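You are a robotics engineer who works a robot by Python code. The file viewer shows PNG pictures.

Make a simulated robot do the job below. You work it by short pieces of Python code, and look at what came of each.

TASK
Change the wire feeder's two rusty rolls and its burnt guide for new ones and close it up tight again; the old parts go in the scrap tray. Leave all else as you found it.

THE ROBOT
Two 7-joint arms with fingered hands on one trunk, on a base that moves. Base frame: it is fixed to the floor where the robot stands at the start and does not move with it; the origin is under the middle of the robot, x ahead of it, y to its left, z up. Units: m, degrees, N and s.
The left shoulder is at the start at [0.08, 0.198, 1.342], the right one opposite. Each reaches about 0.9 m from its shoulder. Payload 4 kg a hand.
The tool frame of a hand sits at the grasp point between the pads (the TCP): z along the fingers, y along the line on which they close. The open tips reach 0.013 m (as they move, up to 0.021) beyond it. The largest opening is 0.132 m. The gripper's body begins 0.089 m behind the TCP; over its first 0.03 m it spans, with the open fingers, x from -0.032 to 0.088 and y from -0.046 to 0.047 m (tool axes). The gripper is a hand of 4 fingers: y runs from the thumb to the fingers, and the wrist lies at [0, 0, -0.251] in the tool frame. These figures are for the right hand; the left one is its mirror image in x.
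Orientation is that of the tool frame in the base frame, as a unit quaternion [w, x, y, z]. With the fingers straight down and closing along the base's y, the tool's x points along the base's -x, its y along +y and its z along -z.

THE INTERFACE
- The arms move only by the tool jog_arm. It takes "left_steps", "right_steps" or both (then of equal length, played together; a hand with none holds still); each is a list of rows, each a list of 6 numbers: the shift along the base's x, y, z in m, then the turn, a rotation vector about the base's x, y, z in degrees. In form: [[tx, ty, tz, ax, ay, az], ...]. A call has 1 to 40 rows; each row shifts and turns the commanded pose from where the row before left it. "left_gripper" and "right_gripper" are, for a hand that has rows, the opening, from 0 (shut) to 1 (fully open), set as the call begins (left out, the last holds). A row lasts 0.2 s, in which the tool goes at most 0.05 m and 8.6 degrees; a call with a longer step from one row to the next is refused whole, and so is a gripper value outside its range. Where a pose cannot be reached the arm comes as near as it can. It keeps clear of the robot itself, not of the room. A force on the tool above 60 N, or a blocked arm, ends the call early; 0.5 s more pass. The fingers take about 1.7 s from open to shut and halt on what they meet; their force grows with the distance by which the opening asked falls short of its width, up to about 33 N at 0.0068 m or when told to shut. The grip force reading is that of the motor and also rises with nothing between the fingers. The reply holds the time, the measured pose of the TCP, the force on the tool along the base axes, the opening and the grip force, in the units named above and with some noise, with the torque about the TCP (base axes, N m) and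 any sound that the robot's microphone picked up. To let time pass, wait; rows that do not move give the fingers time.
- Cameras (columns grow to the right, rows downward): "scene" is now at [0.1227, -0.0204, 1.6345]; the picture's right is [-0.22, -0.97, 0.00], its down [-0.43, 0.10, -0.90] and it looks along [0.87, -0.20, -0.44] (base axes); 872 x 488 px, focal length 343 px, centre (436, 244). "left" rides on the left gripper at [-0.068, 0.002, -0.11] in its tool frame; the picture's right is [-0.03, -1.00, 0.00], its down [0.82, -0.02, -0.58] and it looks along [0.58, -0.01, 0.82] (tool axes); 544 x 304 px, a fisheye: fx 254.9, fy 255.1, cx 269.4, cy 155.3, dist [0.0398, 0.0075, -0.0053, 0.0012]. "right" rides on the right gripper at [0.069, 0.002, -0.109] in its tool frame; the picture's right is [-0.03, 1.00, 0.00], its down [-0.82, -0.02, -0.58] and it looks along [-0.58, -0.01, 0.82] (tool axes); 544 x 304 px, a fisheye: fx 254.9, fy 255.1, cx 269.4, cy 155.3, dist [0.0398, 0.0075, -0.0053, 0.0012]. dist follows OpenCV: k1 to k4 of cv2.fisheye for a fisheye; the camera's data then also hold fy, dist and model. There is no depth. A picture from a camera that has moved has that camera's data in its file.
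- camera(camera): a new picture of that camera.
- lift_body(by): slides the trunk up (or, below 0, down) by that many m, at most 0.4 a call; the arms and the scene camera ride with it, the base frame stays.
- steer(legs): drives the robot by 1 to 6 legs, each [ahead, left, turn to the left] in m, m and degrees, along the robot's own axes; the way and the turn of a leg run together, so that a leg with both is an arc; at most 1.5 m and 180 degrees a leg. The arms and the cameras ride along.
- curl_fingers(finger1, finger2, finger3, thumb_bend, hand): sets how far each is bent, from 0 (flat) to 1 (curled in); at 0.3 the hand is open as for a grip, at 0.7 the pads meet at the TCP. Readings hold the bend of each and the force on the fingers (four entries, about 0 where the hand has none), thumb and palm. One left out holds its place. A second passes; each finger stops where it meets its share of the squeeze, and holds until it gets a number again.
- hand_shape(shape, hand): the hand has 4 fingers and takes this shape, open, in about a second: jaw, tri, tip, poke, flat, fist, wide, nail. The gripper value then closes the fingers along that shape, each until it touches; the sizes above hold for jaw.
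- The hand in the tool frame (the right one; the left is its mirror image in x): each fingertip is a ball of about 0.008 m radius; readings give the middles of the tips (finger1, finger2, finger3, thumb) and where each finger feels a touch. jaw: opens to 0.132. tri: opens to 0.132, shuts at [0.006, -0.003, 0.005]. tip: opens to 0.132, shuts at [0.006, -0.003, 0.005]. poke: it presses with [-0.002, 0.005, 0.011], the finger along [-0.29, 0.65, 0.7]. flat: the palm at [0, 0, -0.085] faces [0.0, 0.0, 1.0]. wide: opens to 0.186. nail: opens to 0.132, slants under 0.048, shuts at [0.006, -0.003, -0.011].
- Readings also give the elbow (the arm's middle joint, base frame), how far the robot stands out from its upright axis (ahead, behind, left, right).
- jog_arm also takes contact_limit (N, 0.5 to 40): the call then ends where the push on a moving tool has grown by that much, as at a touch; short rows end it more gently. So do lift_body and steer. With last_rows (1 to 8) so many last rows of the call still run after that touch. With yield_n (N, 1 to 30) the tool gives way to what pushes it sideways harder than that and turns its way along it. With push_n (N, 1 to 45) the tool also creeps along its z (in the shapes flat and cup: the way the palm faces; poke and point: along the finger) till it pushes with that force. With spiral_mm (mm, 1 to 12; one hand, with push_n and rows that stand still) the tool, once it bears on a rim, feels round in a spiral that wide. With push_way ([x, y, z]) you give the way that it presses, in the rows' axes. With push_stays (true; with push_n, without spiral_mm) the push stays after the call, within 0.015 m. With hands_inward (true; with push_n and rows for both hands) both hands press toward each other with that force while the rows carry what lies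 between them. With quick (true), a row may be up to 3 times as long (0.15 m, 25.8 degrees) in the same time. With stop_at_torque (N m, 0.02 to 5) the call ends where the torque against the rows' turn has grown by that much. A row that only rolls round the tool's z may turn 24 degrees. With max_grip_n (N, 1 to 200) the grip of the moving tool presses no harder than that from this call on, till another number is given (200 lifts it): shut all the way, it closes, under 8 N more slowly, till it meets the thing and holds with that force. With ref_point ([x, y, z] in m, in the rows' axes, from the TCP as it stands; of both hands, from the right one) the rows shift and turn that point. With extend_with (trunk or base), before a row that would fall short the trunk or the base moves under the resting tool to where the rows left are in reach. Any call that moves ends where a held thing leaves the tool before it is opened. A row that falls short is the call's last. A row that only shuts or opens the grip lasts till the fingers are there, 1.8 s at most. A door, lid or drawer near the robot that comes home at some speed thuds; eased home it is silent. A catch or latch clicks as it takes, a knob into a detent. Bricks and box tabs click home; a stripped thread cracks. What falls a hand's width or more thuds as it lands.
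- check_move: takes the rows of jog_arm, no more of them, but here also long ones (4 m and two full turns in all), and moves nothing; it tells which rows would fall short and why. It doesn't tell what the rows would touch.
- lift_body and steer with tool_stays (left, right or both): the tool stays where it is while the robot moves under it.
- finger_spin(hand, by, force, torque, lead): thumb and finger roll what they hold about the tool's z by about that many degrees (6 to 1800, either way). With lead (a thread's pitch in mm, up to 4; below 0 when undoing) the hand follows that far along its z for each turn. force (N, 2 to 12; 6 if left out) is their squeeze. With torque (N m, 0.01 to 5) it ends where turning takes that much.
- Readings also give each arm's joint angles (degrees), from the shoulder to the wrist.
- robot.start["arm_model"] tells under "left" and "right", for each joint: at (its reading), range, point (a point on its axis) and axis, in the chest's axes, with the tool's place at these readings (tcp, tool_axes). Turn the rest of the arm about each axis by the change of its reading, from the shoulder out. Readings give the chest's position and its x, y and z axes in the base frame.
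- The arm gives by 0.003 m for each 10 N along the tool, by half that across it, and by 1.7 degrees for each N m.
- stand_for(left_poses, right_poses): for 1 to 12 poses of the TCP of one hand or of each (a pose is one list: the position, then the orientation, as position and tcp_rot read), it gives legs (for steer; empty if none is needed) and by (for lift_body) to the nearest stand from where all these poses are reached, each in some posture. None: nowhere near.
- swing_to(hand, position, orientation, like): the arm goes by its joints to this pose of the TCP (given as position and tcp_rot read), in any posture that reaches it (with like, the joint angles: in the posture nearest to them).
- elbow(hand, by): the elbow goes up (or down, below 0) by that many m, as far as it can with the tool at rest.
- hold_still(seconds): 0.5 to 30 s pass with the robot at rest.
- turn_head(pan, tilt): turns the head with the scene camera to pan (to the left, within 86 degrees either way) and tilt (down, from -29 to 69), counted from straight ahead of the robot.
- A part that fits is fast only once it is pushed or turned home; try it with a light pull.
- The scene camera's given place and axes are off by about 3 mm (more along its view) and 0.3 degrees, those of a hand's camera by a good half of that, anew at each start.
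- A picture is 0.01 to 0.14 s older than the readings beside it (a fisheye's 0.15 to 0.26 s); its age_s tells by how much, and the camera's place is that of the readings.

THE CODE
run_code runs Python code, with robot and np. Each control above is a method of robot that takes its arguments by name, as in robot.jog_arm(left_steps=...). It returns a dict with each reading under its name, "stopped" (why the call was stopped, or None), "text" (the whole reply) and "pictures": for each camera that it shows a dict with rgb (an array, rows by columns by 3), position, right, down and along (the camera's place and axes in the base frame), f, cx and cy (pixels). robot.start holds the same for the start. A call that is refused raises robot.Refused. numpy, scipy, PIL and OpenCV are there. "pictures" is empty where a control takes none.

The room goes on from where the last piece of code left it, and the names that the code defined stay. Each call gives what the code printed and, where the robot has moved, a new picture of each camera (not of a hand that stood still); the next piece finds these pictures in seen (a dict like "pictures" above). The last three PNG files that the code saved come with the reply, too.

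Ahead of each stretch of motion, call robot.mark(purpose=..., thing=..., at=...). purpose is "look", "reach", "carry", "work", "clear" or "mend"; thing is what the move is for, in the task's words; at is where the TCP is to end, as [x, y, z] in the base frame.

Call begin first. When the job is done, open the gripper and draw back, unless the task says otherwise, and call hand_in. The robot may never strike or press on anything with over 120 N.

Request:
begin()

```text
The code runs in /workdir/runs/start0.
time: 0.0
left_position: [0.5336, 0.2217, 0.9541]
left_tcp_rot: [-0.001, 0.0, 1.0, 0.0]
left_ft_force: [0.2, -0.3, -0.6]
left_ft_torque: [-0.02, -0.01, 0.0]
left_grip_width: 0.1319
left_finger_force: 0.0
left_shape: jaw
left_bend: [0.3, 0.3, 0.3, 0.3]
left_finger forces: [0.0, 0.1, 0.1, 0.0, 0.1, 0.1]
left_fingertips: [[-0.0182, 0.0734, 0.0054], [0.0183, 0.074, 0.0044], [0.0181, -0.0741, 0.0052], [-0.0182, -0.0743, 0.0053]]
left_joint angles: [3.2, 4.5, 46.3, 67.2, 106.5, 163.2, -166.7]
left_elbow: [0.2471, 0.209, 1.095]
right_position: [0.4108, -0.2039, 0.9973]
right_tcp_rot: [-0.001, 0.0, 1.0, 0.0]
right_ft_force: [0.2, -0.1, 0.1]
right_ft_torque: [-0.01, 0.01, -0.01]
right_grip_width: 0.1318
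right_finger_force: 0.1
right_shape: jaw
right_bend: [0.3, 0.3, 0.3, 0.3]
right_finger forces: [0.0, 0.0, 0.0, 0.0, 0.0, 0.1]
right_fingertips: [[0.0187, 0.0737, 0.0043], [-0.0182, 0.0732, 0.0049], [-0.0173, -0.0734, 0.0052], [0.0179, -0.0739, 0.0048]]
right_joint angles: [1.1, -41.0, 92.1, 67.1, 105.8, 163.9, 14.7]
right_elbow: [0.1201, -0.197, 1.1372]
trunk travel left (down, up): [-0.751, 0.089]
robot x, y, heading: [-0.001, -0.0034, 0.1]
stands out: [0.629, 0.275, 0.306, 0.287]
chest position: [0.0022, 0.0, 1.3421]
chest axes: [[1.0, 0.0, -0.0019], [0.0, 1.0, 0.0], [0.0019, 0.0, 1.0]]
head pan, tilt: [-12.9, 26.1]
at 0 s; pictures: scene, right, left
```

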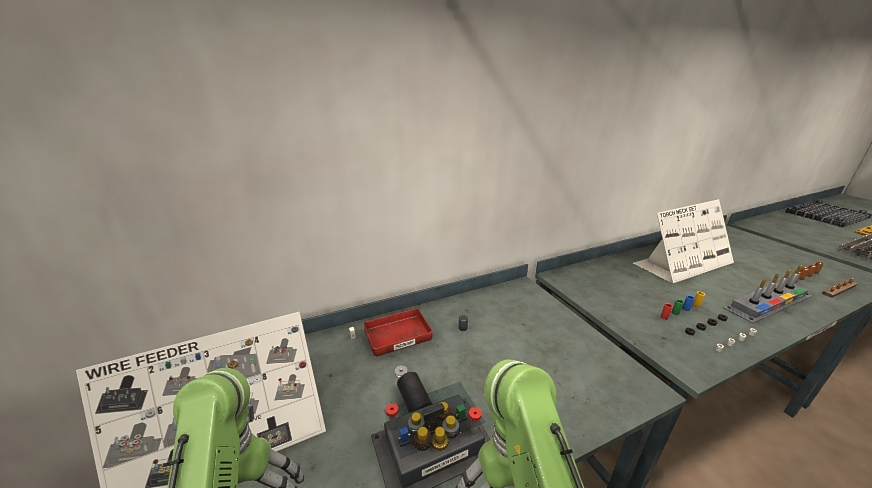

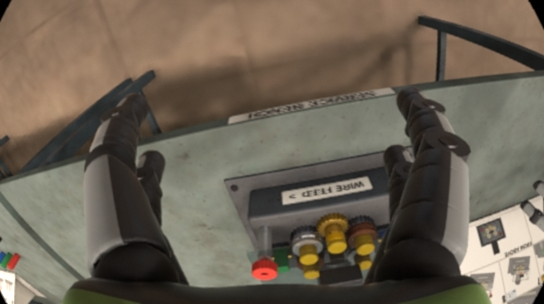

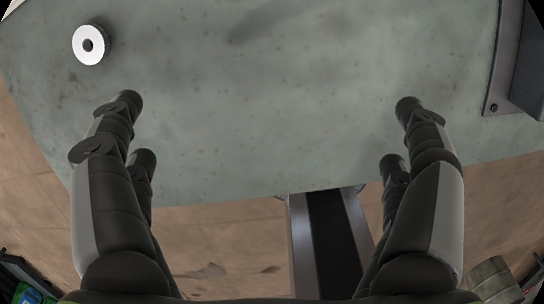

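```python
import numpy as np, cv2
from PIL import Image
print(robot.start.keys())
for k,v in robot.start['pictures'].items():
    print(k,{a:(b if a!='rgb' else b.shape) for a,b in v.items()})
print(robot.start['arm_model'])
def crop(p,x0,y0,x1,y1,s=4,name='c.png'):
    im=Image.fromarray(p['rgb'][y0:y1,x0:x1]).resize(((x1-x0)*s,(y1-y0)*s),Image.LANCZOS); im.save(name)
S=robot.start['pictures']['scene']
crop(S,60,300,340,488,4,'a.png')
crop(S,330,290,540,488,5,'b.png')
```

```text
dict_keys(['stopped', 'text', 'time', 'left_position', 'left_tcp_rot', 'left_ft_force', 'left_ft_torque', 'left_grip_width', 'left_finger_force', 'left_shape', 'left_bend', 'left_finger forces', 'left_fingertips', 'left_joint angles', 'left_elbow', 'right_position', 'right_tcp_rot', 'right_ft_force', 'right_ft_torque', 'right_grip_width', 'right_finger_force', 'right_shape', 'right_bend', 'right_finger forces', 'right_fingertips', 'right_joint angles', 'right_elbow', 'trunk travel left (down, up)', 'robot x, y, heading', 'stands out', 'chest position', 'chest axes', 'head pan, tilt', 'pictures', 'arm_model'])
scene {'position': array([ 0.1227, -0.0204,  1.6345]), 'right': array([-2.229e-01, -9.748e-01,  5.000e-04]), 'down': array([-0.4308,  0.0981, -0.8971]), 'along': array([ 0.8745, -0.2002, -0.4419]), 'f': 342.7, 'cx': 436.0, 'cy': 244.0, 'age_s': 0.023, 'rgb': (488, 872, 3)}
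right {'position': array([ 0.3436, -0.2023,  1.1072]), 'right': array([2.480e-02, 9.997e-01, 3.000e-04]), 'down': array([ 0.817 , -0.0205,  0.5764]), 'along': array([ 0.5762, -0.0141, -0.8171]), 'f': 254.9, 'cx': 269.4, 'cy': 155.3, 'fy': 255.1, 'dist': array([ 0.0398,  0.0075, -0.0053,  0.0012]), 'model': 'fisheye', 'age_s': 0.181, 'rgb': (304, 544, 3)}
left {'position': array([0.6024, 0.2241, 1.0642]), 'right': array([ 0.0264, -0.9997,  0.0014]), 'down': array([-0.8153, -0.0207,  0.5786]), 'along': array([-0.5784, -0.0165, -0.8156]), 'f': 254.9, 'cx': 269.4, 'cy': 155.3, 'fy': 255.1, 'dist': array([ 0.0398,  0.0075, -0.0053,  0.0012]), 'model': 'fisheye', 'age_s': 0.249, 'rgb': (304, 544, 3)}
{'left': {'at': [3.21, 4.46, 46.27, 67.19, 106.48, 163.16, -166.72], 'range': [[-107.0, 107.0], [-66.0, 124.0], [-26.0, 95.0], [2.0, 147.0], [-164.0, 164.0], [-164.0, 164.0], [-172.0, 172.0]], 'point': [[0.0772, 0.1975, 0.1003], [0.0774, 0.1975, 0.0003], [0.0908, 0.1982, -0.1671], [0.2435, 0.2068, -0.2452], [0.3465, 0.2125, -0.2311], [0.5293, 0.2228, -0.1336], [0.5295, 0.2228, -0.2036]], 'axis': [[-0.0019, 0.0, 1.0], [0.056, -0.9984, 0.0001], [0.056, -0.9984, 0.0001], [0.056, -0.9984, 0.0001], [-0.8812, -0.0494, -0.4701], [-0.8442, 0.1988, 0.4977], [-0.0029, -0.0001, 1.0]], 'slides': [False, False, False, False, False, False, False], 'tcp': [0.53, 0.2228, -0.3849], 'tool_axes': [[-1.0, -0.0001, -0.0029], [-0.0001, 1.0, 0.0001], [0.0029, 0.0001, -1.0]]}, 'right': {'at': [1.14, -41.03, 92.05, 67.08, 105.81, 163.89, 14.67], 'range': [[-107.0, 107.0], [-66.0, 124.0], [-26.0, 95.0], [2.0, 147.0], [-164.0, 164.0], [-164.0, 164.0], [-172.0, 172.0]], 'point': [[0.0772, -0.1976, 0.1003], [0.0774, -0.1976, 0.0003], [-0.0326, -0.1954, -0.1266], [0.1208, -0.1984, -0.2039], [0.2238, -0.2005, -0.1895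], [0.4066, -0.2041, -0.0914], [0.4068, -0.2041, -0.1614]], 'axis': [[0.0019, 0.0, -1.0], [-0.0199, -0.9998, -0.0001], [-0.0199, -0.9998, -0.0001], [-0.0199, -0.9998, -0.0001], [0.881, -0.0176, 0.4728], [0.8392, 0.2192, -0.4977], [0.003, 0.0001, -1.0]], 'slides': [False, False, False, False, False, False, False], 'tcp': [0.4073, -0.2041, -0.3428], 'tool_axes': [[-1.0, 0.0001, -0.003], [0.0001, 1.0, 0.0001], [0.003, 0.0001, -1.0]]}}
at 0 s; pictures: a.png, b.png
```

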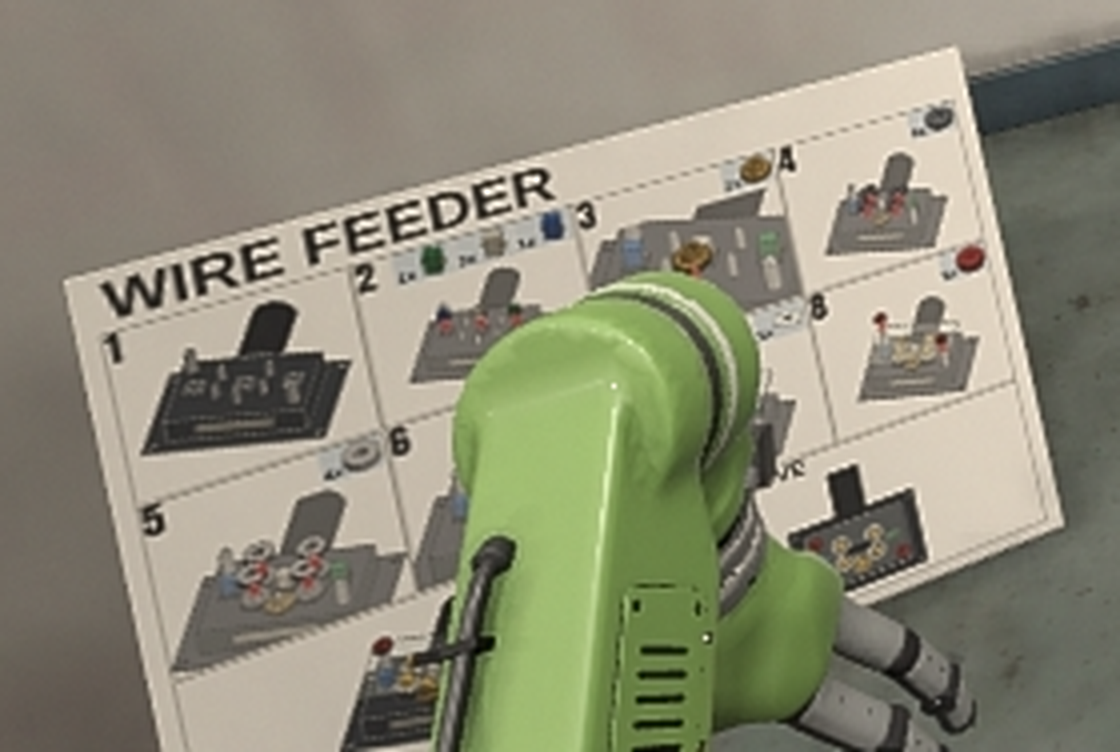

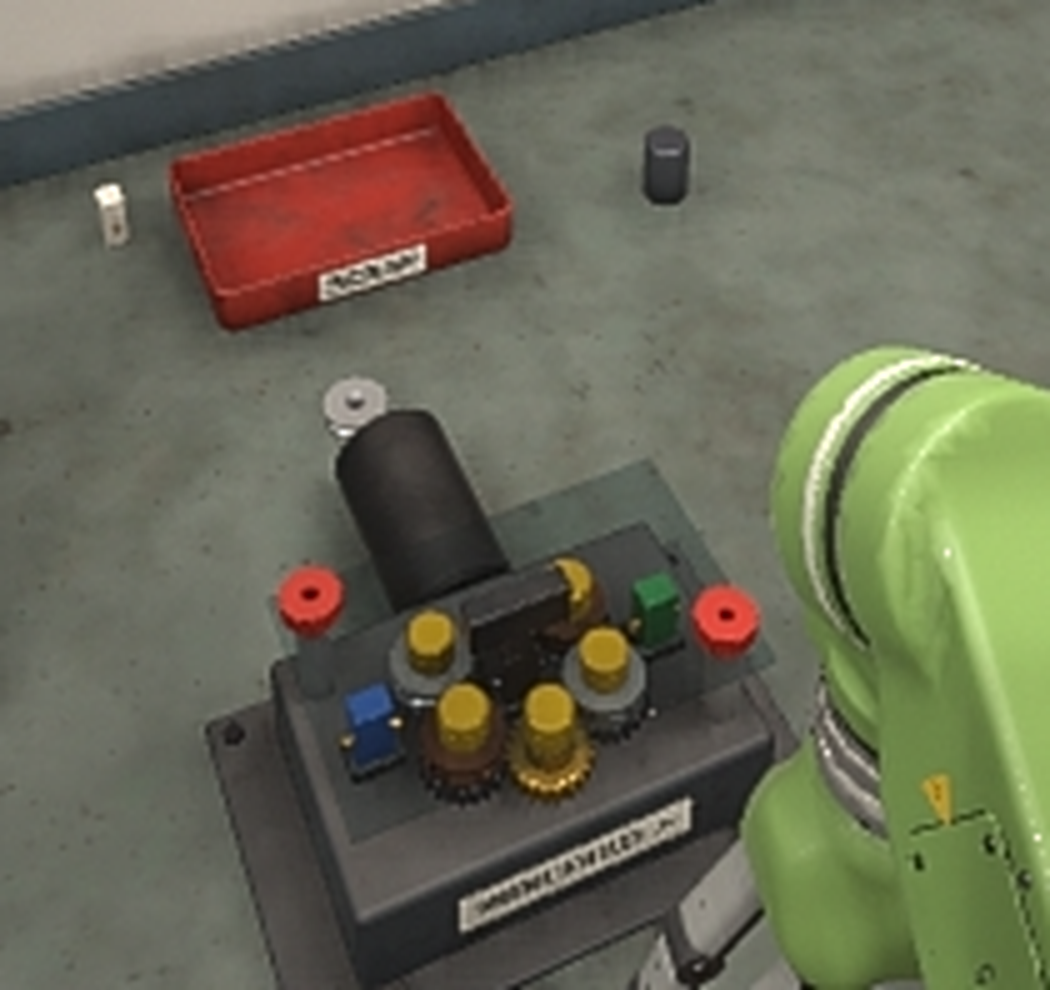

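```python
robot.mark(purpose="look", thing="wire feeder and bench", at=[0.4108,-0.2039,0.9973])
r=robot.turn_head(pan=0,tilt=52)
print(r['text'])
p=robot.camera(camera='scene')
print(p.keys())
S1=p['pictures']['scene']
print({a:b for a,b in S1.items() if a!='rgb'})
Image.fromarray(S1['rgb']).resize((1744,976),Image.LANCZOS).save('a.png')
```

```text
time: 1.3
left_position: [0.5338, 0.222, 0.9543]
left_tcp_rot: [-0.001, 0.0, 1.0, 0.0]
left_ft_force: [-0.3, -0.4, -0.8]
left_ft_torque: [0.03, 0.0, 0.01]
left_grip_width: 0.1319
left_finger_force: 0.0
left_shape: jaw
left_bend: [0.3, 0.3, 0.3, 0.3]
left_finger forces: [0.0, 0.0, 0.0, 0.0, 0.0, 0.0]
left_fingertips: [[-0.0182, 0.0734, 0.0054], [0.0183, 0.074, 0.0044], [0.0181, -0.0741, 0.0052], [-0.0182, -0.0743, 0.0053]]
left_joint angles: [3.2, 4.5, 46.4, 67.0, 106.4, 163.2, -166.8]
left_elbow: [0.2429, 0.2068, 1.0969]
right_position: [0.4109, -0.2037, 0.9977]
right_tcp_rot: [-0.001, 0.0, 1.0, 0.0]
right_ft_force: [0.6, -0.9, -0.3]
right_ft_torque: [0.0, 0.0, 0.01]
right_grip_width: 0.1318
right_finger_force: 0.1
right_shape: jaw
right_bend: [0.3, 0.3, 0.3, 0.3]
right_finger forces: [0.1, 0.1, 0.0, 0.0, 0.0, 0.0]
right_fingertips: [[0.0187, 0.0737, 0.0043], [-0.0182, 0.0732, 0.0049], [-0.0173, -0.0734, 0.0052], [0.0179, -0.0739, 0.0048]]
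right_joint angles: [1.1, -41.0, 92.3, 66.8, 105.7, 164.0, 14.6]
right_elbow: [0.1201, -0.197, 1.1372]
trunk travel left (down, up): [-0.751, 0.089]
robot x, y, heading: [-0.001, -0.0034, 0.1]
stands out: [0.629, 0.275, 0.306, 0.287]
chest position: [0.0022, 0.0, 1.3421]
chest axes: [[1.0, 0.0, -0.0019], [0.0, 1.0, 0.0], [0.0019, 0.0, 1.0]]
head pan, tilt: [0.0, 51.9]
dict_keys(['stopped', 'text', 'taken', 'pictures'])
{'position': array([1.0830e-01, 1.0000e-04, 1.5962e+00]), 'right': array([ 3.e-04, -1.e+00,  0.e+00]), 'down': array([-7.882e-01, -2.000e-04, -6.154e-01]), 'along': array([ 6.154e-01,  1.000e-04, -7.882e-01]), 'f': 342.7, 'cx': 436.0, 'cy': 244.0, 'age_s': 0.023}
at 1 s; pictures: scene, a.png
```

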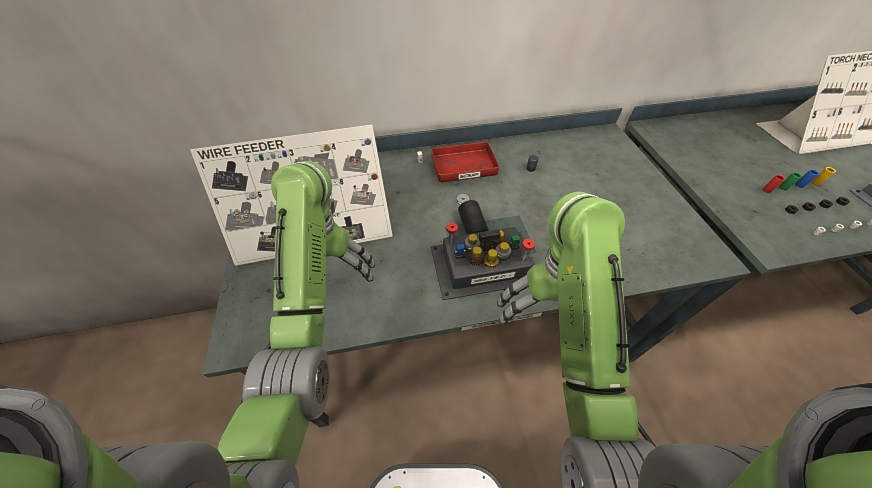

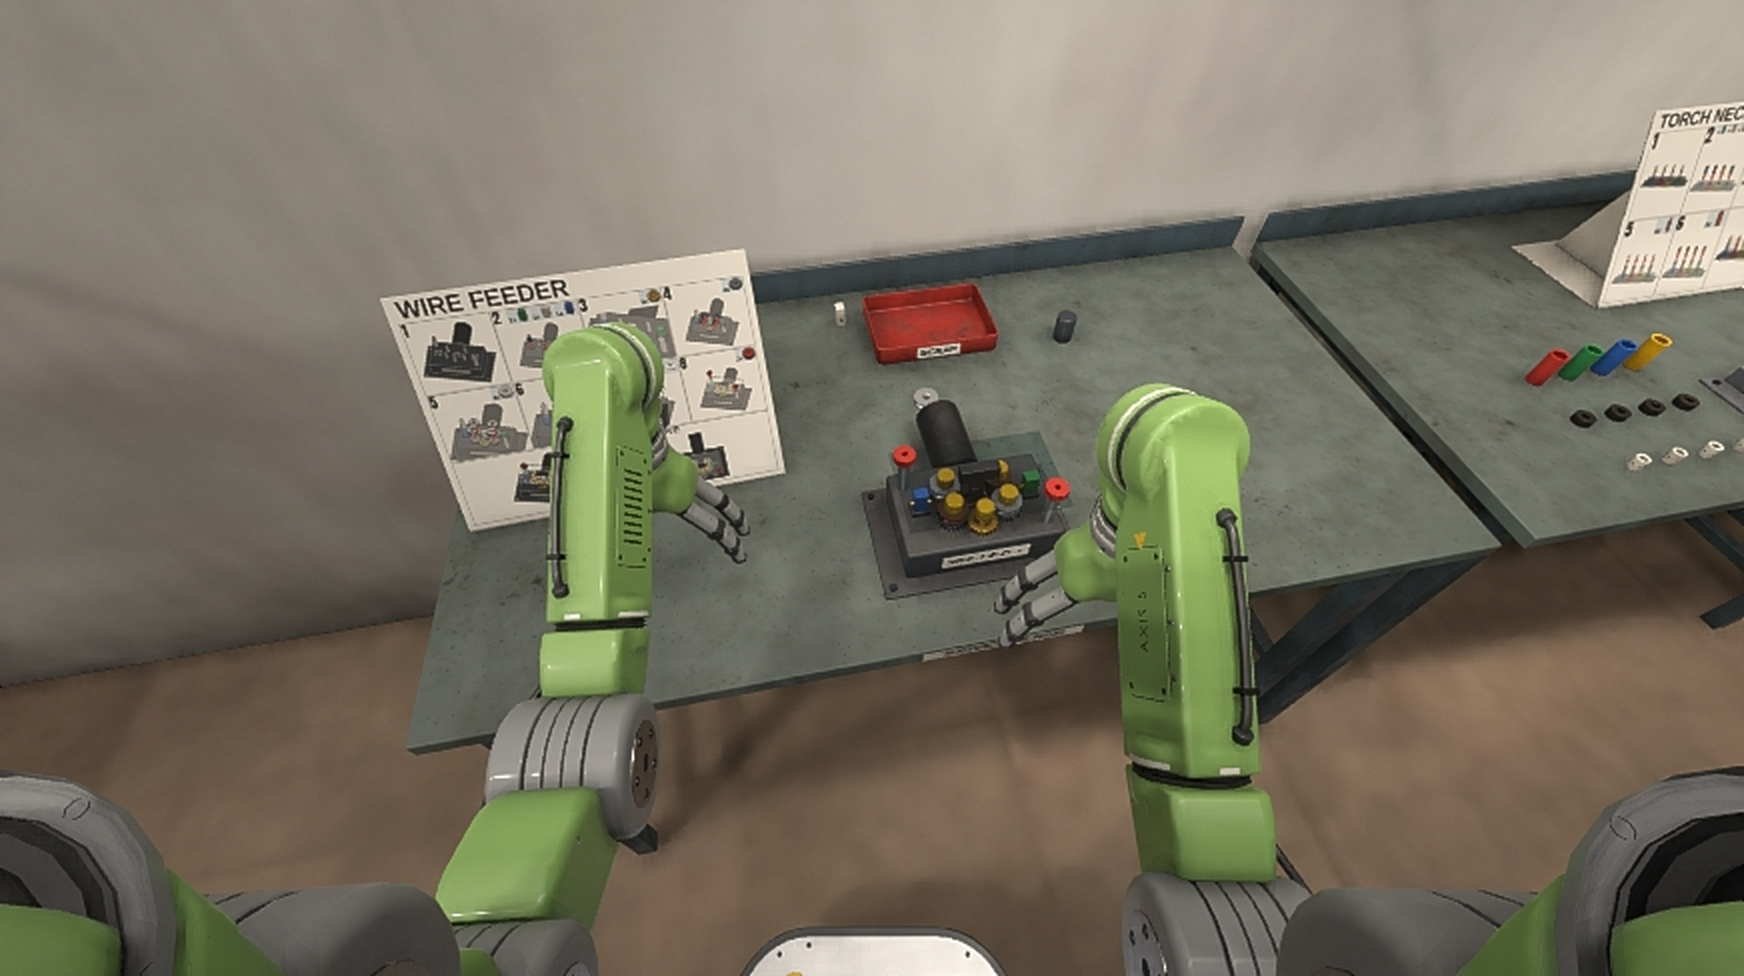

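```python
def avgpic(cam,n=8):
    ps=[robot.camera(camera=cam)['pictures'][cam] for i in range(n)]
    q=dict(ps[-1]); q['rgb']=np.clip(np.mean([p['rgb'].astype(float) for p in ps],0),0,255).astype(np.uint8)
    for k in ['position','right','down','along']:
        q[k]=np.mean([p[k] for p in ps],0)
    return q
def ray(p,u,v):
    if p.get('model')=='fisheye':
        K=np.array([[p['f'],0,p['cx']],[0,p['fy'],p['cy']],[0,0,1.]])
        x=(u-p['cx'])/p['f']; y=(v-p['cy'])/p['fy']; td=np.hypot(x,y); k=p['dist']; t=td
        for i in range(20):
            f=t*(1+k[0]*t**2+k[1]*t**4+k[2]*t**6+k[3]*t**8)-td
            t-=f/(1+3*k[0]*t**2+5*k[1]*t**4+7*k[2]*t**6+9*k[3]*t**8)
        s=np.sin(t)/max(td,1e-9)
        d=x*s*p['right']+y*s*p['down']+np.cos(t)*p['along']
    else:
        d=(u-p['cx'])/p['f']*p['right']+(v-p['cy'])/p['f']*p['down']+p['along']
    return np.array(p['position']),d/np.linalg.norm(d)
def proj(p,X):
    X=np.atleast_2d(X)-p['position']
    x=X@p['right'];y=X@p['down'];z=X@p['along']
    if p.get('model')=='fisheye':
        r=np.hypot(x,y); t=np.arctan2(r,z);k=p['dist']
        td=t*(1+k[0]*t**2+k[1]*t**4+k[2]*t**6+k[3]*t**8)
        o=np.stack([p['cx']+p['f']*td*x/np.maximum(r,1e-9),p['cy']+p['fy']*td*y/np.maximum(r,1e-9)],1)
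    else:
        o=np.stack([p['cx']+p['f']*x/z,p['cy']+p['f']*y/z],1)
    return o if len(o)>1 else o[0]
def onz(p,u,v,z):
    o,d=ray(p,u,v); return o+d*(z-o[2])/d[2]
def tri(*obs):
    A=np.zeros((3,3));b=np.zeros(3);rs=[]
    for p,u,v in obs:
        o,d=ray(p,u,v);M=np.eye(3)-np.outer(d,d);A+=M;b+=M@o;rs.append((o,d))
    X=np.linalg.solve(A,b)
    return X,[round(float(np.linalg.norm(np.cross(X-o,d))),4) for o,d in rs]
def crop(p,x0,y0,x1,y1,s=4,name='c.png',grid=0,pts=None,gain=1.0,gamma=1.0):
    a=p['rgb'][y0:y1,x0:x1].astype(float)/255
    a=(np.clip(a*gain,0,1)**gamma*255).astype(np.uint8)
    im=cv2.resize(a,None,fx=s,fy=s,interpolation=cv2.INTER_CUBIC)
    if grid:
        for x in range((x0//grid+1)*grid,x1,grid):
            X=int((x-x0+.5)*s); cv2.line(im,(X,0),(X,8),(255,255,0),1); cv2.putText(im,str(x),(X-12,20),0,0.4,(255,255,0),1)
        for y in range((y0//grid+1)*grid,y1,grid):
            Y=int((y-y0+.5)*s); cv2.line(im,(0,Y),(8,Y),(255,255,0),1); cv2.putText(im,str(y),(10,Y+4),0,0.4,(255,255,0),1)
    if pts is not None:
        for (u,v) in np.atleast_2d(pts):
            cv2.circle(im,(int(round((u-x0+.5)*s-.5)),int(round((v-y0+.5)*s-.5))),1,(0,255,255),-1)
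    Image.fromarray(im).save(name)
np.set_printoptions(precision=4,suppress=True,linewidth=160)
S1=avgpic('scene'); R1=avgpic('right'); L1=avgpic('left')
crop(S1,420,185,550,305,9,'a.png',10)
crop(R1,210,140,420,304,6,'b.png',10)
crop(S1,400,130,550,215,8,'c.png',10)
```

```text
at 1 s; pictures: a.png, b.png, c.png
```

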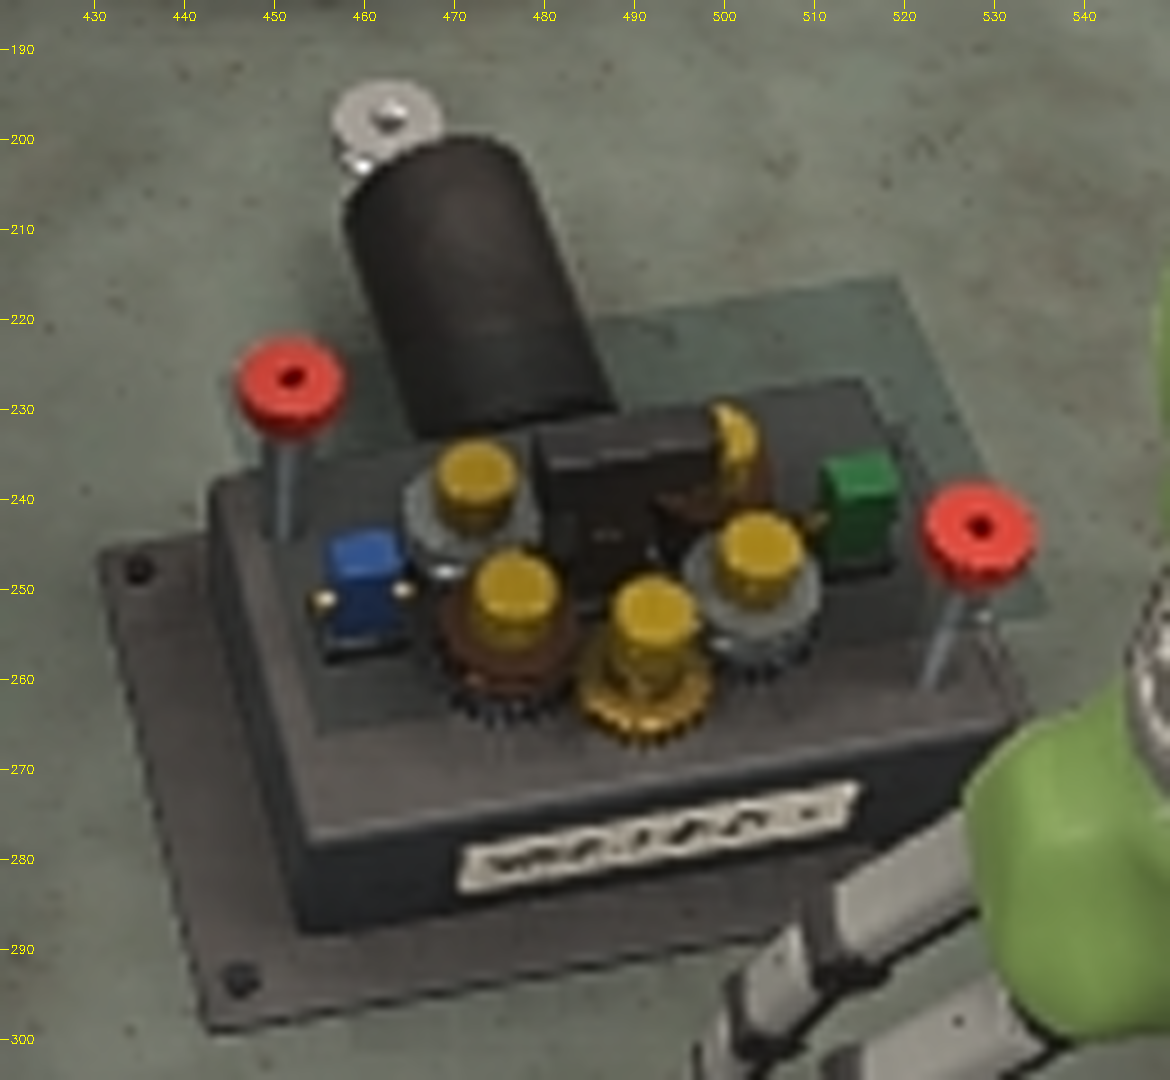

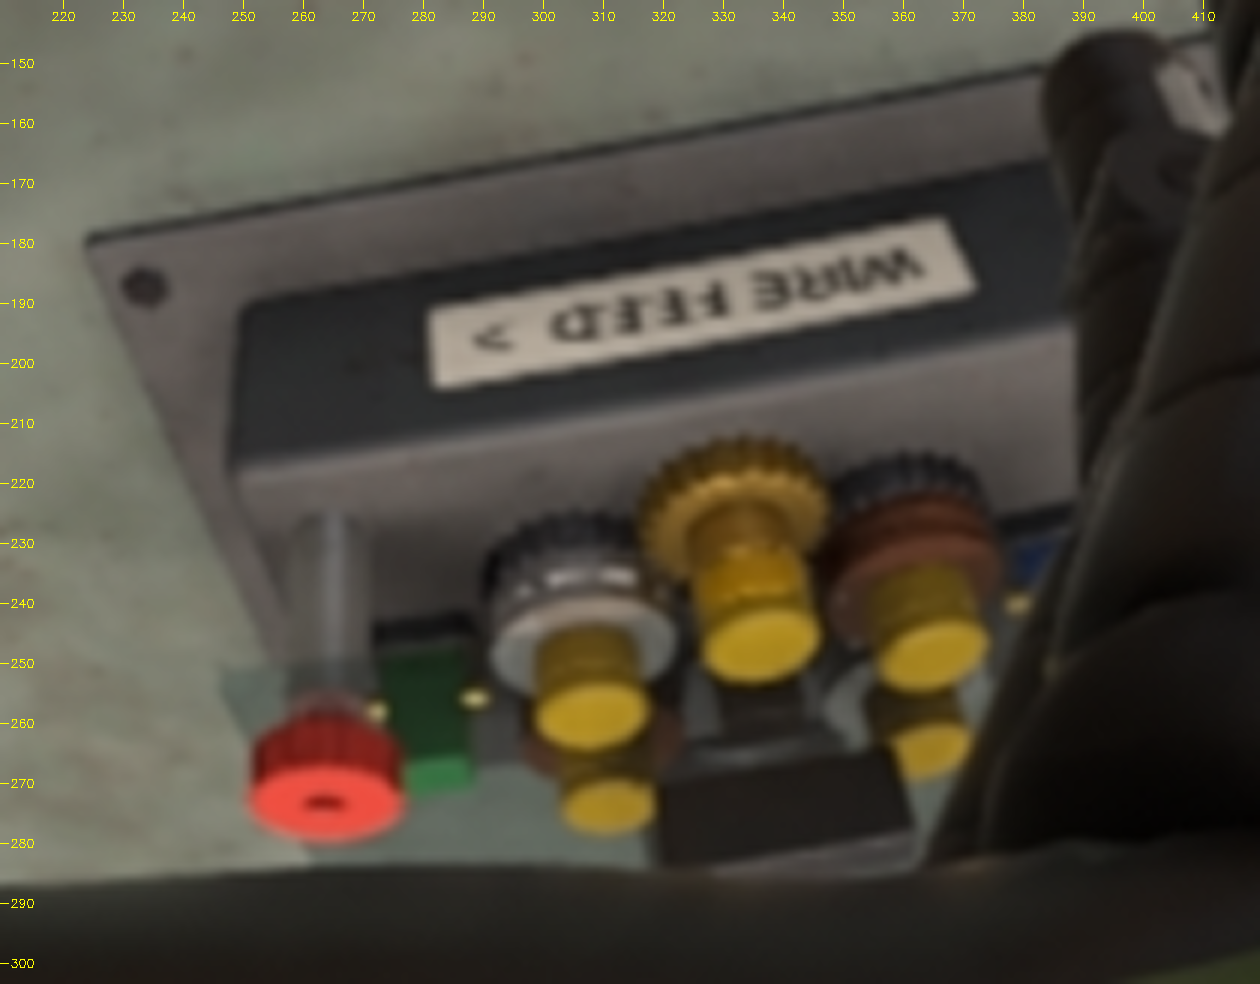

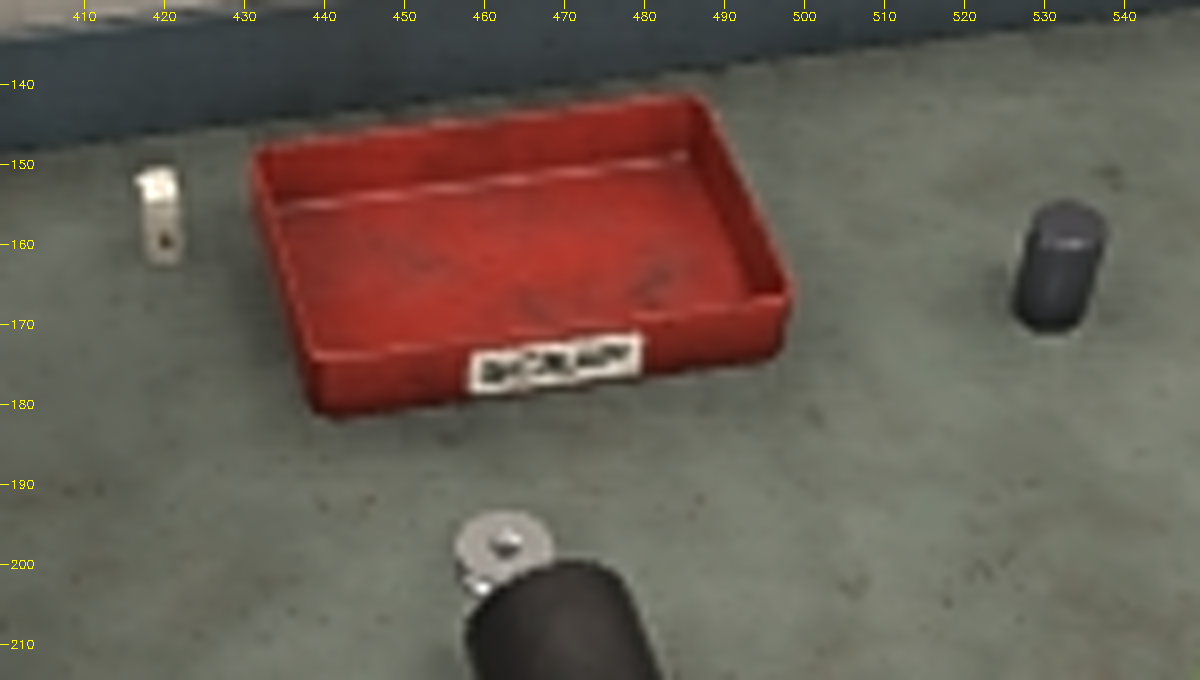

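```python
F={}
F['nutR']=tri((S1,528.4,243.0),(R1,263.6,273.2))
F['capC']=tri((S1,492.4,252.3),(R1,336.4,247.0))
F['capFR']=tri((S1,504.2,245.2),(R1,307.8,258.5))
F['capFL']=tri((S1,476.9,249.5),(R1,365.0,248.6))
F['capBL']=tri((S1,472.5,237.0),(R1,363.5,264.5))
F['capBR']=tri((S1,499.6,232.9),(R1,310.8,274.0))
F['label_tl']=tri((S1,471.2,278.5),(R1,372.3,188.0))
F['label_tr']=tri((S1,515,271.5),(R1,281.8,204.3))
F['bolt_FL']=tri((S1,446.3,293.5),(L1,493.5,107.5))
F['corner_FL']=tri((S1,442.5,299.3),(L1,483,114))
for k,v in F.items(): print(k,v)
crop(L1,440,0,544,140,7,'a.png',10)
crop(L1,50,10,130,80,10,'b.png',10)
crop(S1,185,115,400,275,6,'c.png',10)
```

```text
nutR (array([ 0.6025, -0.2152,  0.9667]), [0.0004, 0.0004])
capC (array([ 0.5911, -0.1322,  0.9439]), [0.0017, 0.0017])
capFR (array([ 0.614 , -0.1633,  0.9426]), [0.0012, 0.0012])
capFL (array([ 0.5981, -0.0959,  0.9451]), [0.0019, 0.0019])
capBL (array([ 0.6368, -0.0879,  0.9448]), [0.0019, 0.0019])
capBR (array([ 0.6514, -0.1562,  0.9441]), [0.0012, 0.0012])
label_tl (array([ 0.5487, -0.0837,  0.8935]), [0.0025, 0.0025])
label_tr (array([ 0.5732, -0.1933,  0.8891]), [0.0015, 0.0015])
bolt_FL (array([ 0.5289, -0.025 ,  0.8607]), [0.0, 0.0])
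corner_FL (array([ 0.5167, -0.0164,  0.8558]), [0.0012, 0.0012])
at 1 s; pictures: a.png, b.png, c.png
```

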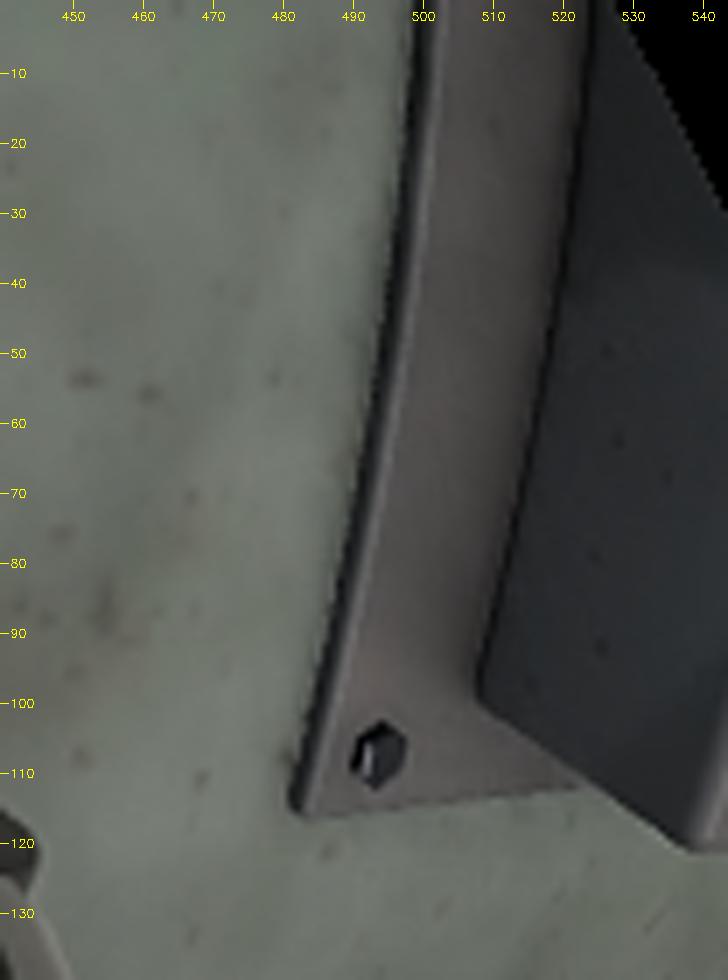

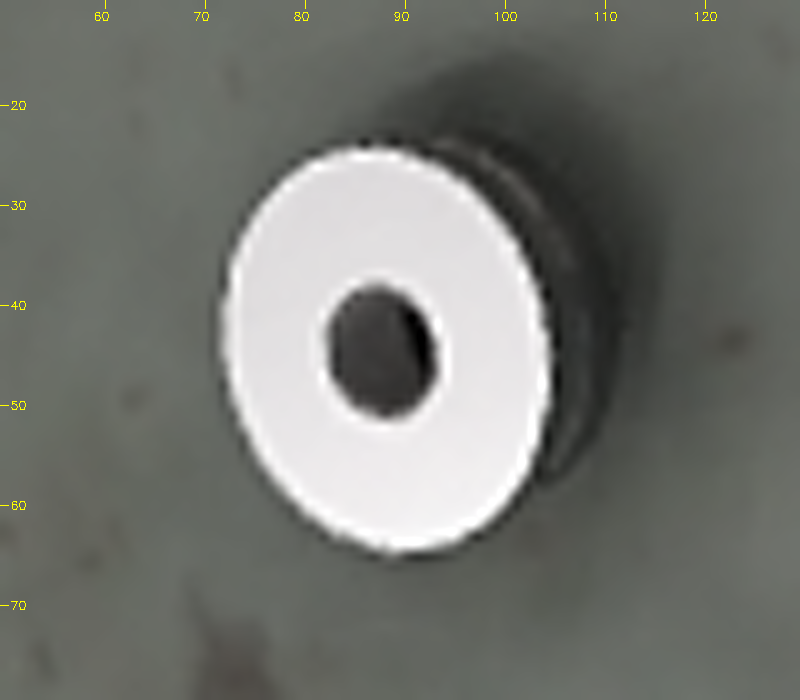

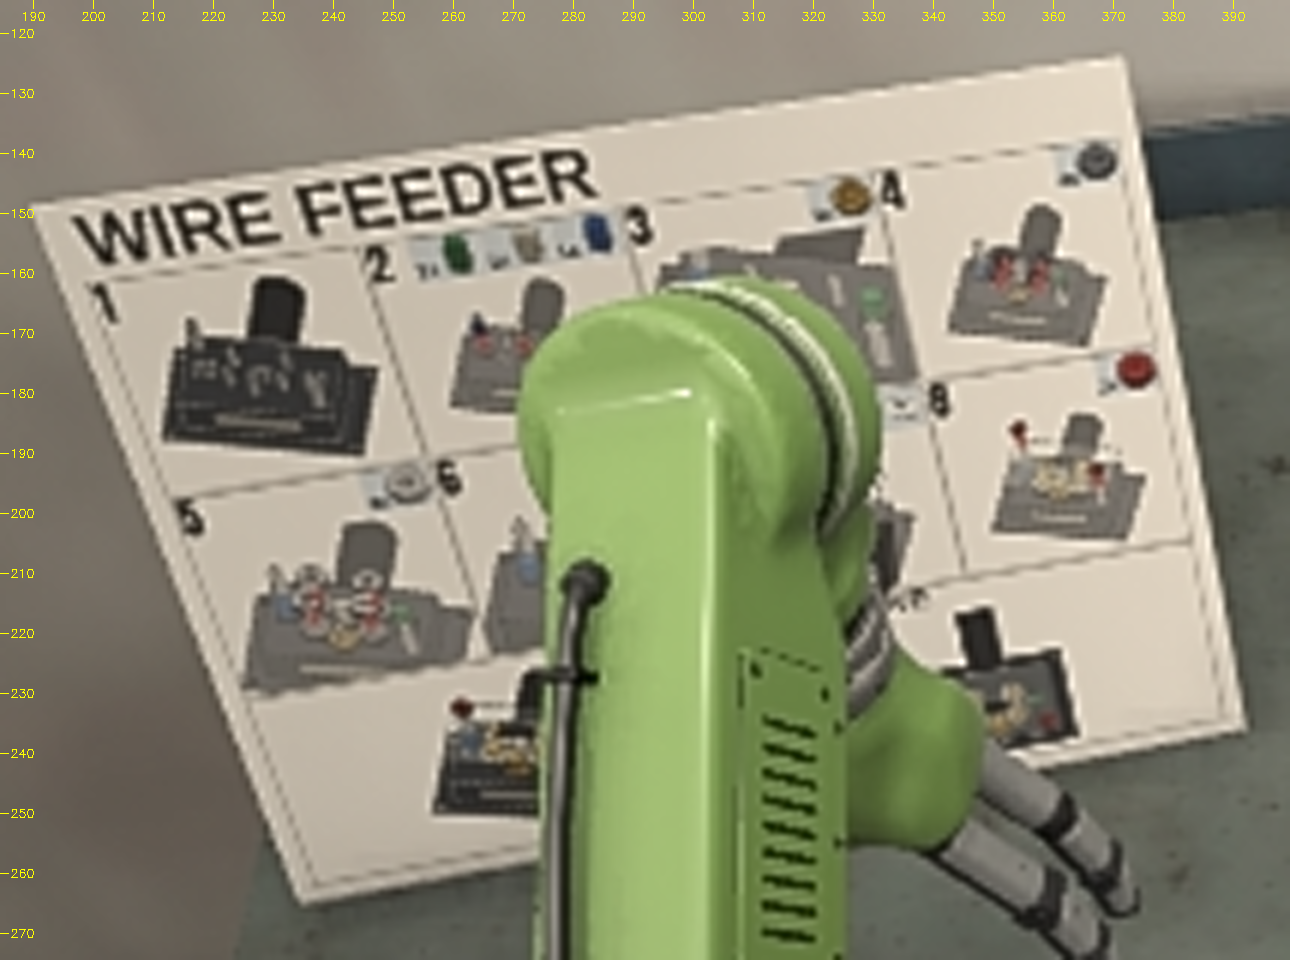

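```python
zt=0.853
print('nutL',onz(S1,452,226.5,0.967))
print('handle top', [onz(S1,u,v,0.98) for u,v in [(479,233),(498,230),(499,234),(480.5,236.5)]])
print('newroll A',onz(S1,462.6,197.8,zt+0.012))
print('newroll B',onz(L1,88,44.5,zt+0.012), np.linalg.norm(onz(L1,86,24,zt+0.012)-onz(L1,90,64.7,zt+0.012)))
print('guide base',onz(S1,420,162,zt))
print('cyl',onz(S1,530.7,168.5,zt))
print('tray',[onz(S1,u,v,zt) for u,v in [(439,181.5),(497,174.5),(434,155.5),(486,149)]])
print('table front',[onz(S1,u,v,zt) for u,v in [(205,374),(330,352),(460,327),(748,273)]])
print('table back',[onz(S1,u,v,zt) for u,v in [(380,151),(616,123)]])
print('card',[onz(S1,u,v,zt) for u,v in [(235,265),(392,236)]])
print('base plate',[onz(S1,u,v,zt+0.004) for u,v in [(431,246),(442.5,299)]],onz(R1,223.5,179,zt+0.004))
print('cover',[onz(S1,u,v,0.95) for u,v in [(519,215.5),(536,252),(454.7,266),(444,227)]])
print('robot base front', onz(S1,436,464,0.3))
from scipy.spatial.transform import Rotation as Rot
def Rdown(yaw):  # yaw 0: tool x -> -x, y -> +y
    return Rot.from_euler('z',yaw,degrees=True)*Rot.from_quat([0,1,0,0])
def q_of(R):
    x,y,z,w=R.as_quat(); return [float(w),float(x),float(y),float(z)]
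def R_of(q): return Rot.from_quat([q[1],q[2],q[3],q[0]])
def pose(p,yaw): return [float(a) for a in p]+q_of(Rdown(yaw))
print(robot.stand_for(right_poses=[pose([0.6,-0.215,0.96],13),pose([0.62,-0.125,1.05],13),pose([0.9,-0.08,0.9],13),pose([0.79,-0.07,0.86],13)],
   left_poses=[pose([0.64,-0.035,0.96],193),pose([0.94,0.05,0.87],193),pose([0.55,0.42,0.86],193)])['text'])
```

```text
nutL [ 0.6534 -0.0386  0.967 ]
handle top [array([ 0.6221, -0.1004,  0.98  ]), array([ 0.6313, -0.1459,  0.98  ]), array([ 0.6191, -0.1469,  0.98  ]), array([ 0.6115, -0.1031,  0.98  ])]
newroll A [ 0.8566 -0.0802  0.865 ]
newroll B [0.5752 0.3813 0.865 ] 0.0370615329347509
guide base [1.0405 0.0544 0.853 ]
cyl [ 1.007  -0.3144  0.853 ]
tray [array([ 0.943 , -0.0094,  0.853 ]), array([ 0.9769, -0.1992,  0.853 ]), array([1.0755, 0.0072, 0.853 ]), array([ 1.1118, -0.1753,  0.853 ])]
table front [array([0.3383, 0.4905, 0.853 ]), array([0.3859, 0.2342, 0.853 ]), array([ 0.4449, -0.0554,  0.853 ]), array([ 0.5939, -0.8051,  0.853 ])]
table back [array([1.1004, 0.1958, 0.853 ]), array([ 1.2719, -0.6834,  0.853 ])]
card [array([0.6185, 0.528 , 0.853 ]), array([0.717 , 0.1235, 0.853 ])]
base plate [array([0.6785, 0.0138, 0.857 ]), array([ 0.5158, -0.0157,  0.857 ])] [ 0.5565 -0.2671  0.857 ]
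cover [array([ 0.7054, -0.2121,  0.95  ]), array([ 0.5891, -0.2348,  0.95  ]), array([ 0.5493, -0.0424,  0.95  ]), array([ 0.6665, -0.0197,  0.95  ])]
robot base front [0.2281 0.0001 0.3   ]
legs: None
by: None
at 1 s; pictures: scene
```

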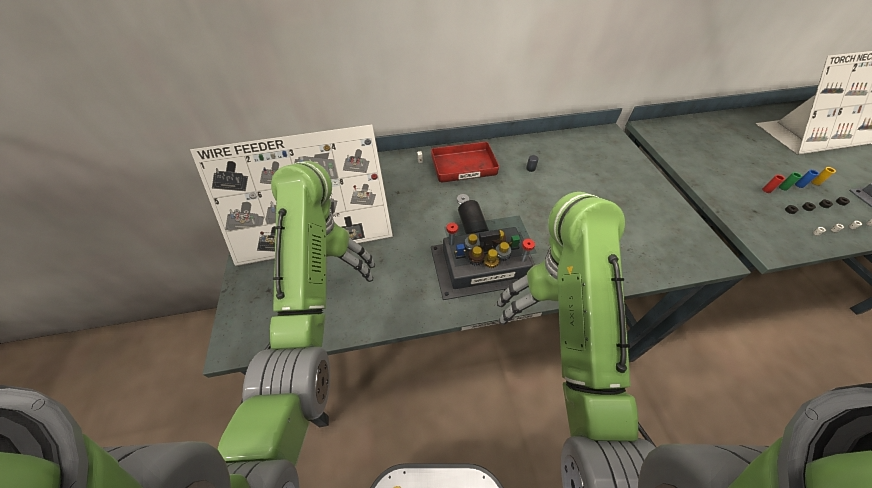

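```python
Image.fromarray(L1['rgb']).resize((1632,912),Image.LANCZOS).save('a.png')
for nm,kw in [('guide',dict(left_poses=[pose([1.04,0.054,0.875],191)])),('guideR',dict(right_poses=[pose([1.04,0.054,0.875],11)])),('tray',dict(right_poses=[pose([0.99,-0.1,0.88],11)])),
   ('rollA',dict(right_poses=[pose([0.857,-0.08,0.86],11),pose([0.6,-0.215,0.96],11),pose([0.6,-0.1,1.05],11)])),
   ('feeder',dict(right_poses=[pose([0.6,-0.215,0.96],11),pose([0.6,-0.1,1.05],11)],left_poses=[pose([0.653,-0.039,0.96],191),pose([0.575,0.38,0.86],191)]))]:
    print(nm,robot.stand_for(**kw)['text'])
AM=robot.start['arm_model']
def fk(hand,q,allpts=False):
    m=AM[hand]; R=np.eye(3); t=np.zeros(3); pts=[]
    for i in range(7):
        a=np.array(m['axis'][i]); a=a/np.linalg.norm(a); p=np.array(m['point'][i])
        pts.append(R@p+t)
        Ri=Rot.from_rotvec(a*np.radians(q[i]-m['at'][i])).as_matrix()
        t=R@(p-Ri@p)+t; R=R@Ri
    P=R@np.array(m['tcp'])+t; O=R@np.array(m['tool_axes']).T
    return (P,O,pts) if allpts else (P,O)
from scipy.optimize import least_squares
def ik(hand,P,O,q0=None,w=1e-4):
    m=AM[hand]; lo,hi=np.array(m['range']).T
    q0=np.array(m['at'] if q0 is None else q0,float)
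    def f(q):
        p,o=fk(hand,q)
        return np.r_[p-P,0.2*Rot.from_matrix(o@O.T).as_rotvec(),w*np.radians(q-q0)]
    s=least_squares(f,np.clip(q0,lo+1,hi-1),bounds=(lo+0.5,hi-0.5),x_scale=50)
    return s.x,np.linalg.norm(s.fun[:6])
for h in ['left','right']:
    print(h,fk(h,AM[h]['at'])[0])
```

```text
guide legs: [[0.45, -0.075, 0.0]]
by: -0.2
guideR legs: [[0.45, 0.075, 0.0], [0.0, 0.0, 15.0]]
by: -0.1
tray legs: [[0.45, 0.0, 0.0]]
by: 0.0
rollA legs: None
by: None
feeder legs: [[0.075, 0.0, 0.0], [0.0, 0.0, -15.0]]
by: 0.0
left [ 0.53    0.2228 -0.3849]
right [ 0.4073 -0.2041 -0.3428]
at 1 s; pictures: scene, a.png
```

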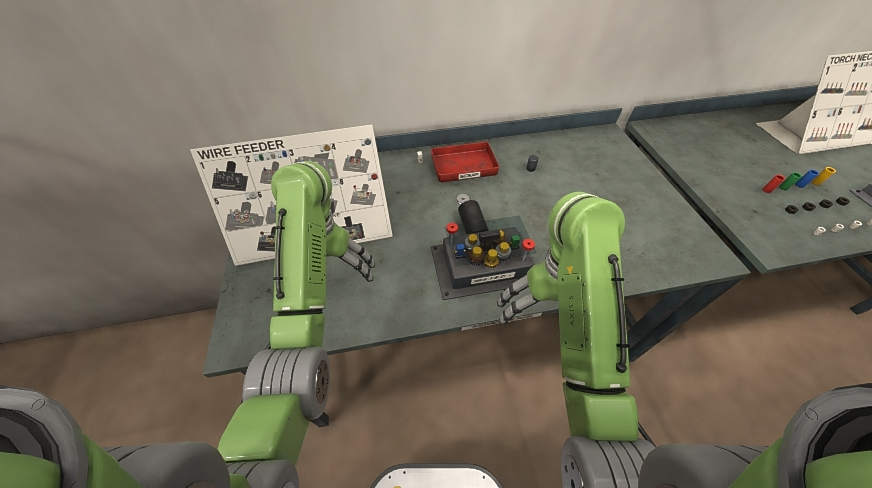

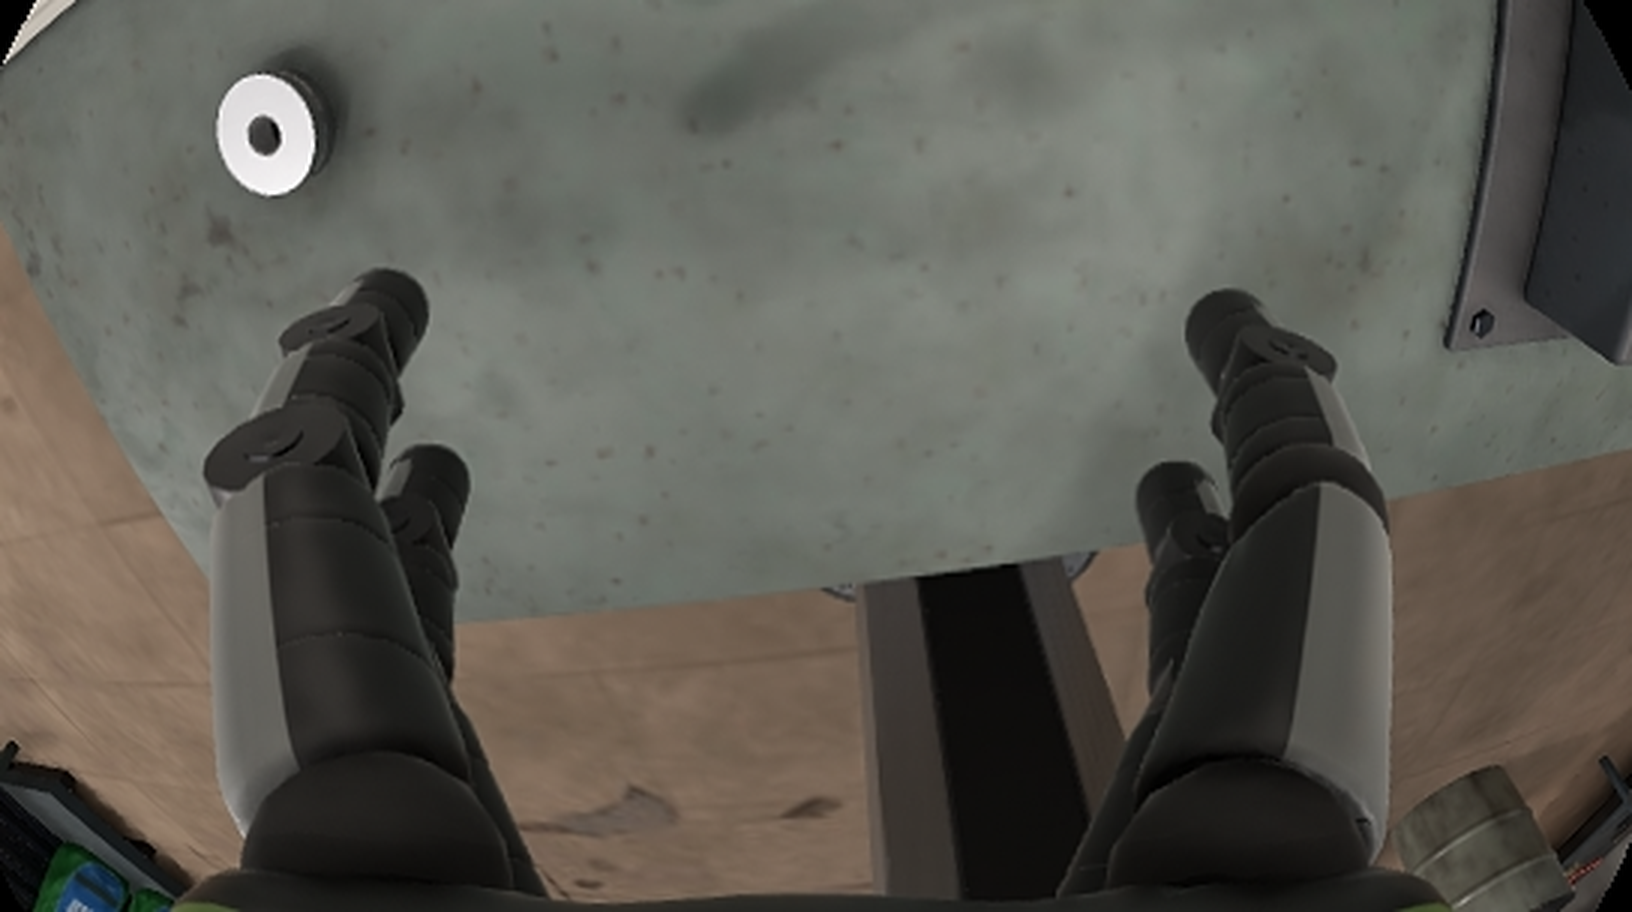

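```python
def best(hand,P,O):
    b=None
    for q0 in [AM['right']['at'],[0,30,10,40,100,120,14],[0,-50,80,80,100,150,14],[0,60,0,20,100,120,14]]:
        q,e=ik(hand,P,O,q0)
        if b is None or e<b[1]: b=(q,e)
        if e<3e-4: break
    return b
for lean in [0,15,30]:
  for dz in [-0.55,-0.48,-0.42,-0.38,-0.34,-0.3,-0.25,-0.2]:
    O=(Rot.from_euler('y',-lean,degrees=True)*Rdown(0)).as_matrix()
    ok=[x for x in np.arange(0.2,0.9,0.02) if best('right',np.array([x,-0.1976,dz]),O)[1]<5e-4]
    print(lean,dz,(round(min(ok),2),round(max(ok),2),len(ok)) if ok else None)
```

```text
0 -0.55 (np.float64(0.2), np.float64(0.64), 23)
0 -0.48 (np.float64(0.2), np.float64(0.68), 25)
0 -0.42 (np.float64(0.2), np.float64(0.7), 26)
0 -0.38 (np.float64(0.24), np.float64(0.7), 24)
0 -0.34 (np.float64(0.4), np.float64(0.7), 16)
0 -0.3 (np.float64(0.5), np.float64(0.72), 12)
0 -0.25 (np.float64(0.54), np.float64(0.72), 10)
0 -0.2 (np.float64(0.56), np.float64(0.72), 9)
15 -0.55 (np.float64(0.2), np.float64(0.7), 26)
15 -0.48 (np.float64(0.2), np.float64(0.74), 28)
15 -0.42 (np.float64(0.22), np.float64(0.76), 28)
15 -0.38 (np.float64(0.24), np.float64(0.76), 27)
15 -0.34 (np.float64(0.24), np.float64(0.78), 28)
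15 -0.3 (np.float64(0.28), np.float64(0.78), 26)
15 -0.25 (np.float64(0.48), np.float64(0.78), 16)
15 -0.2 (np.float64(0.54), np.float64(0.78), 13)
30 -0.55 (np.float64(0.2), np.float64(0.72), 24)
30 -0.48 (np.float64(0.2), np.float64(0.78), 30)
30 -0.42 (np.float64(0.26), np.float64(0.8), 28)
30 -0.38 (np.float64(0.28), np.float64(0.82), 28)
30 -0.34 (np.float64(0.3), np.float64(0.82), 27)
30 -0.3 (np.float64(0.3), np.float64(0.84), 28)
30 -0.25 (np.float64(0.3), np.float64(0.84), 28)
30 -0.2 (np.float64(0.34), np.float64(0.84), 26)
at 1 s; pictures: none, as the robot has not moved
```

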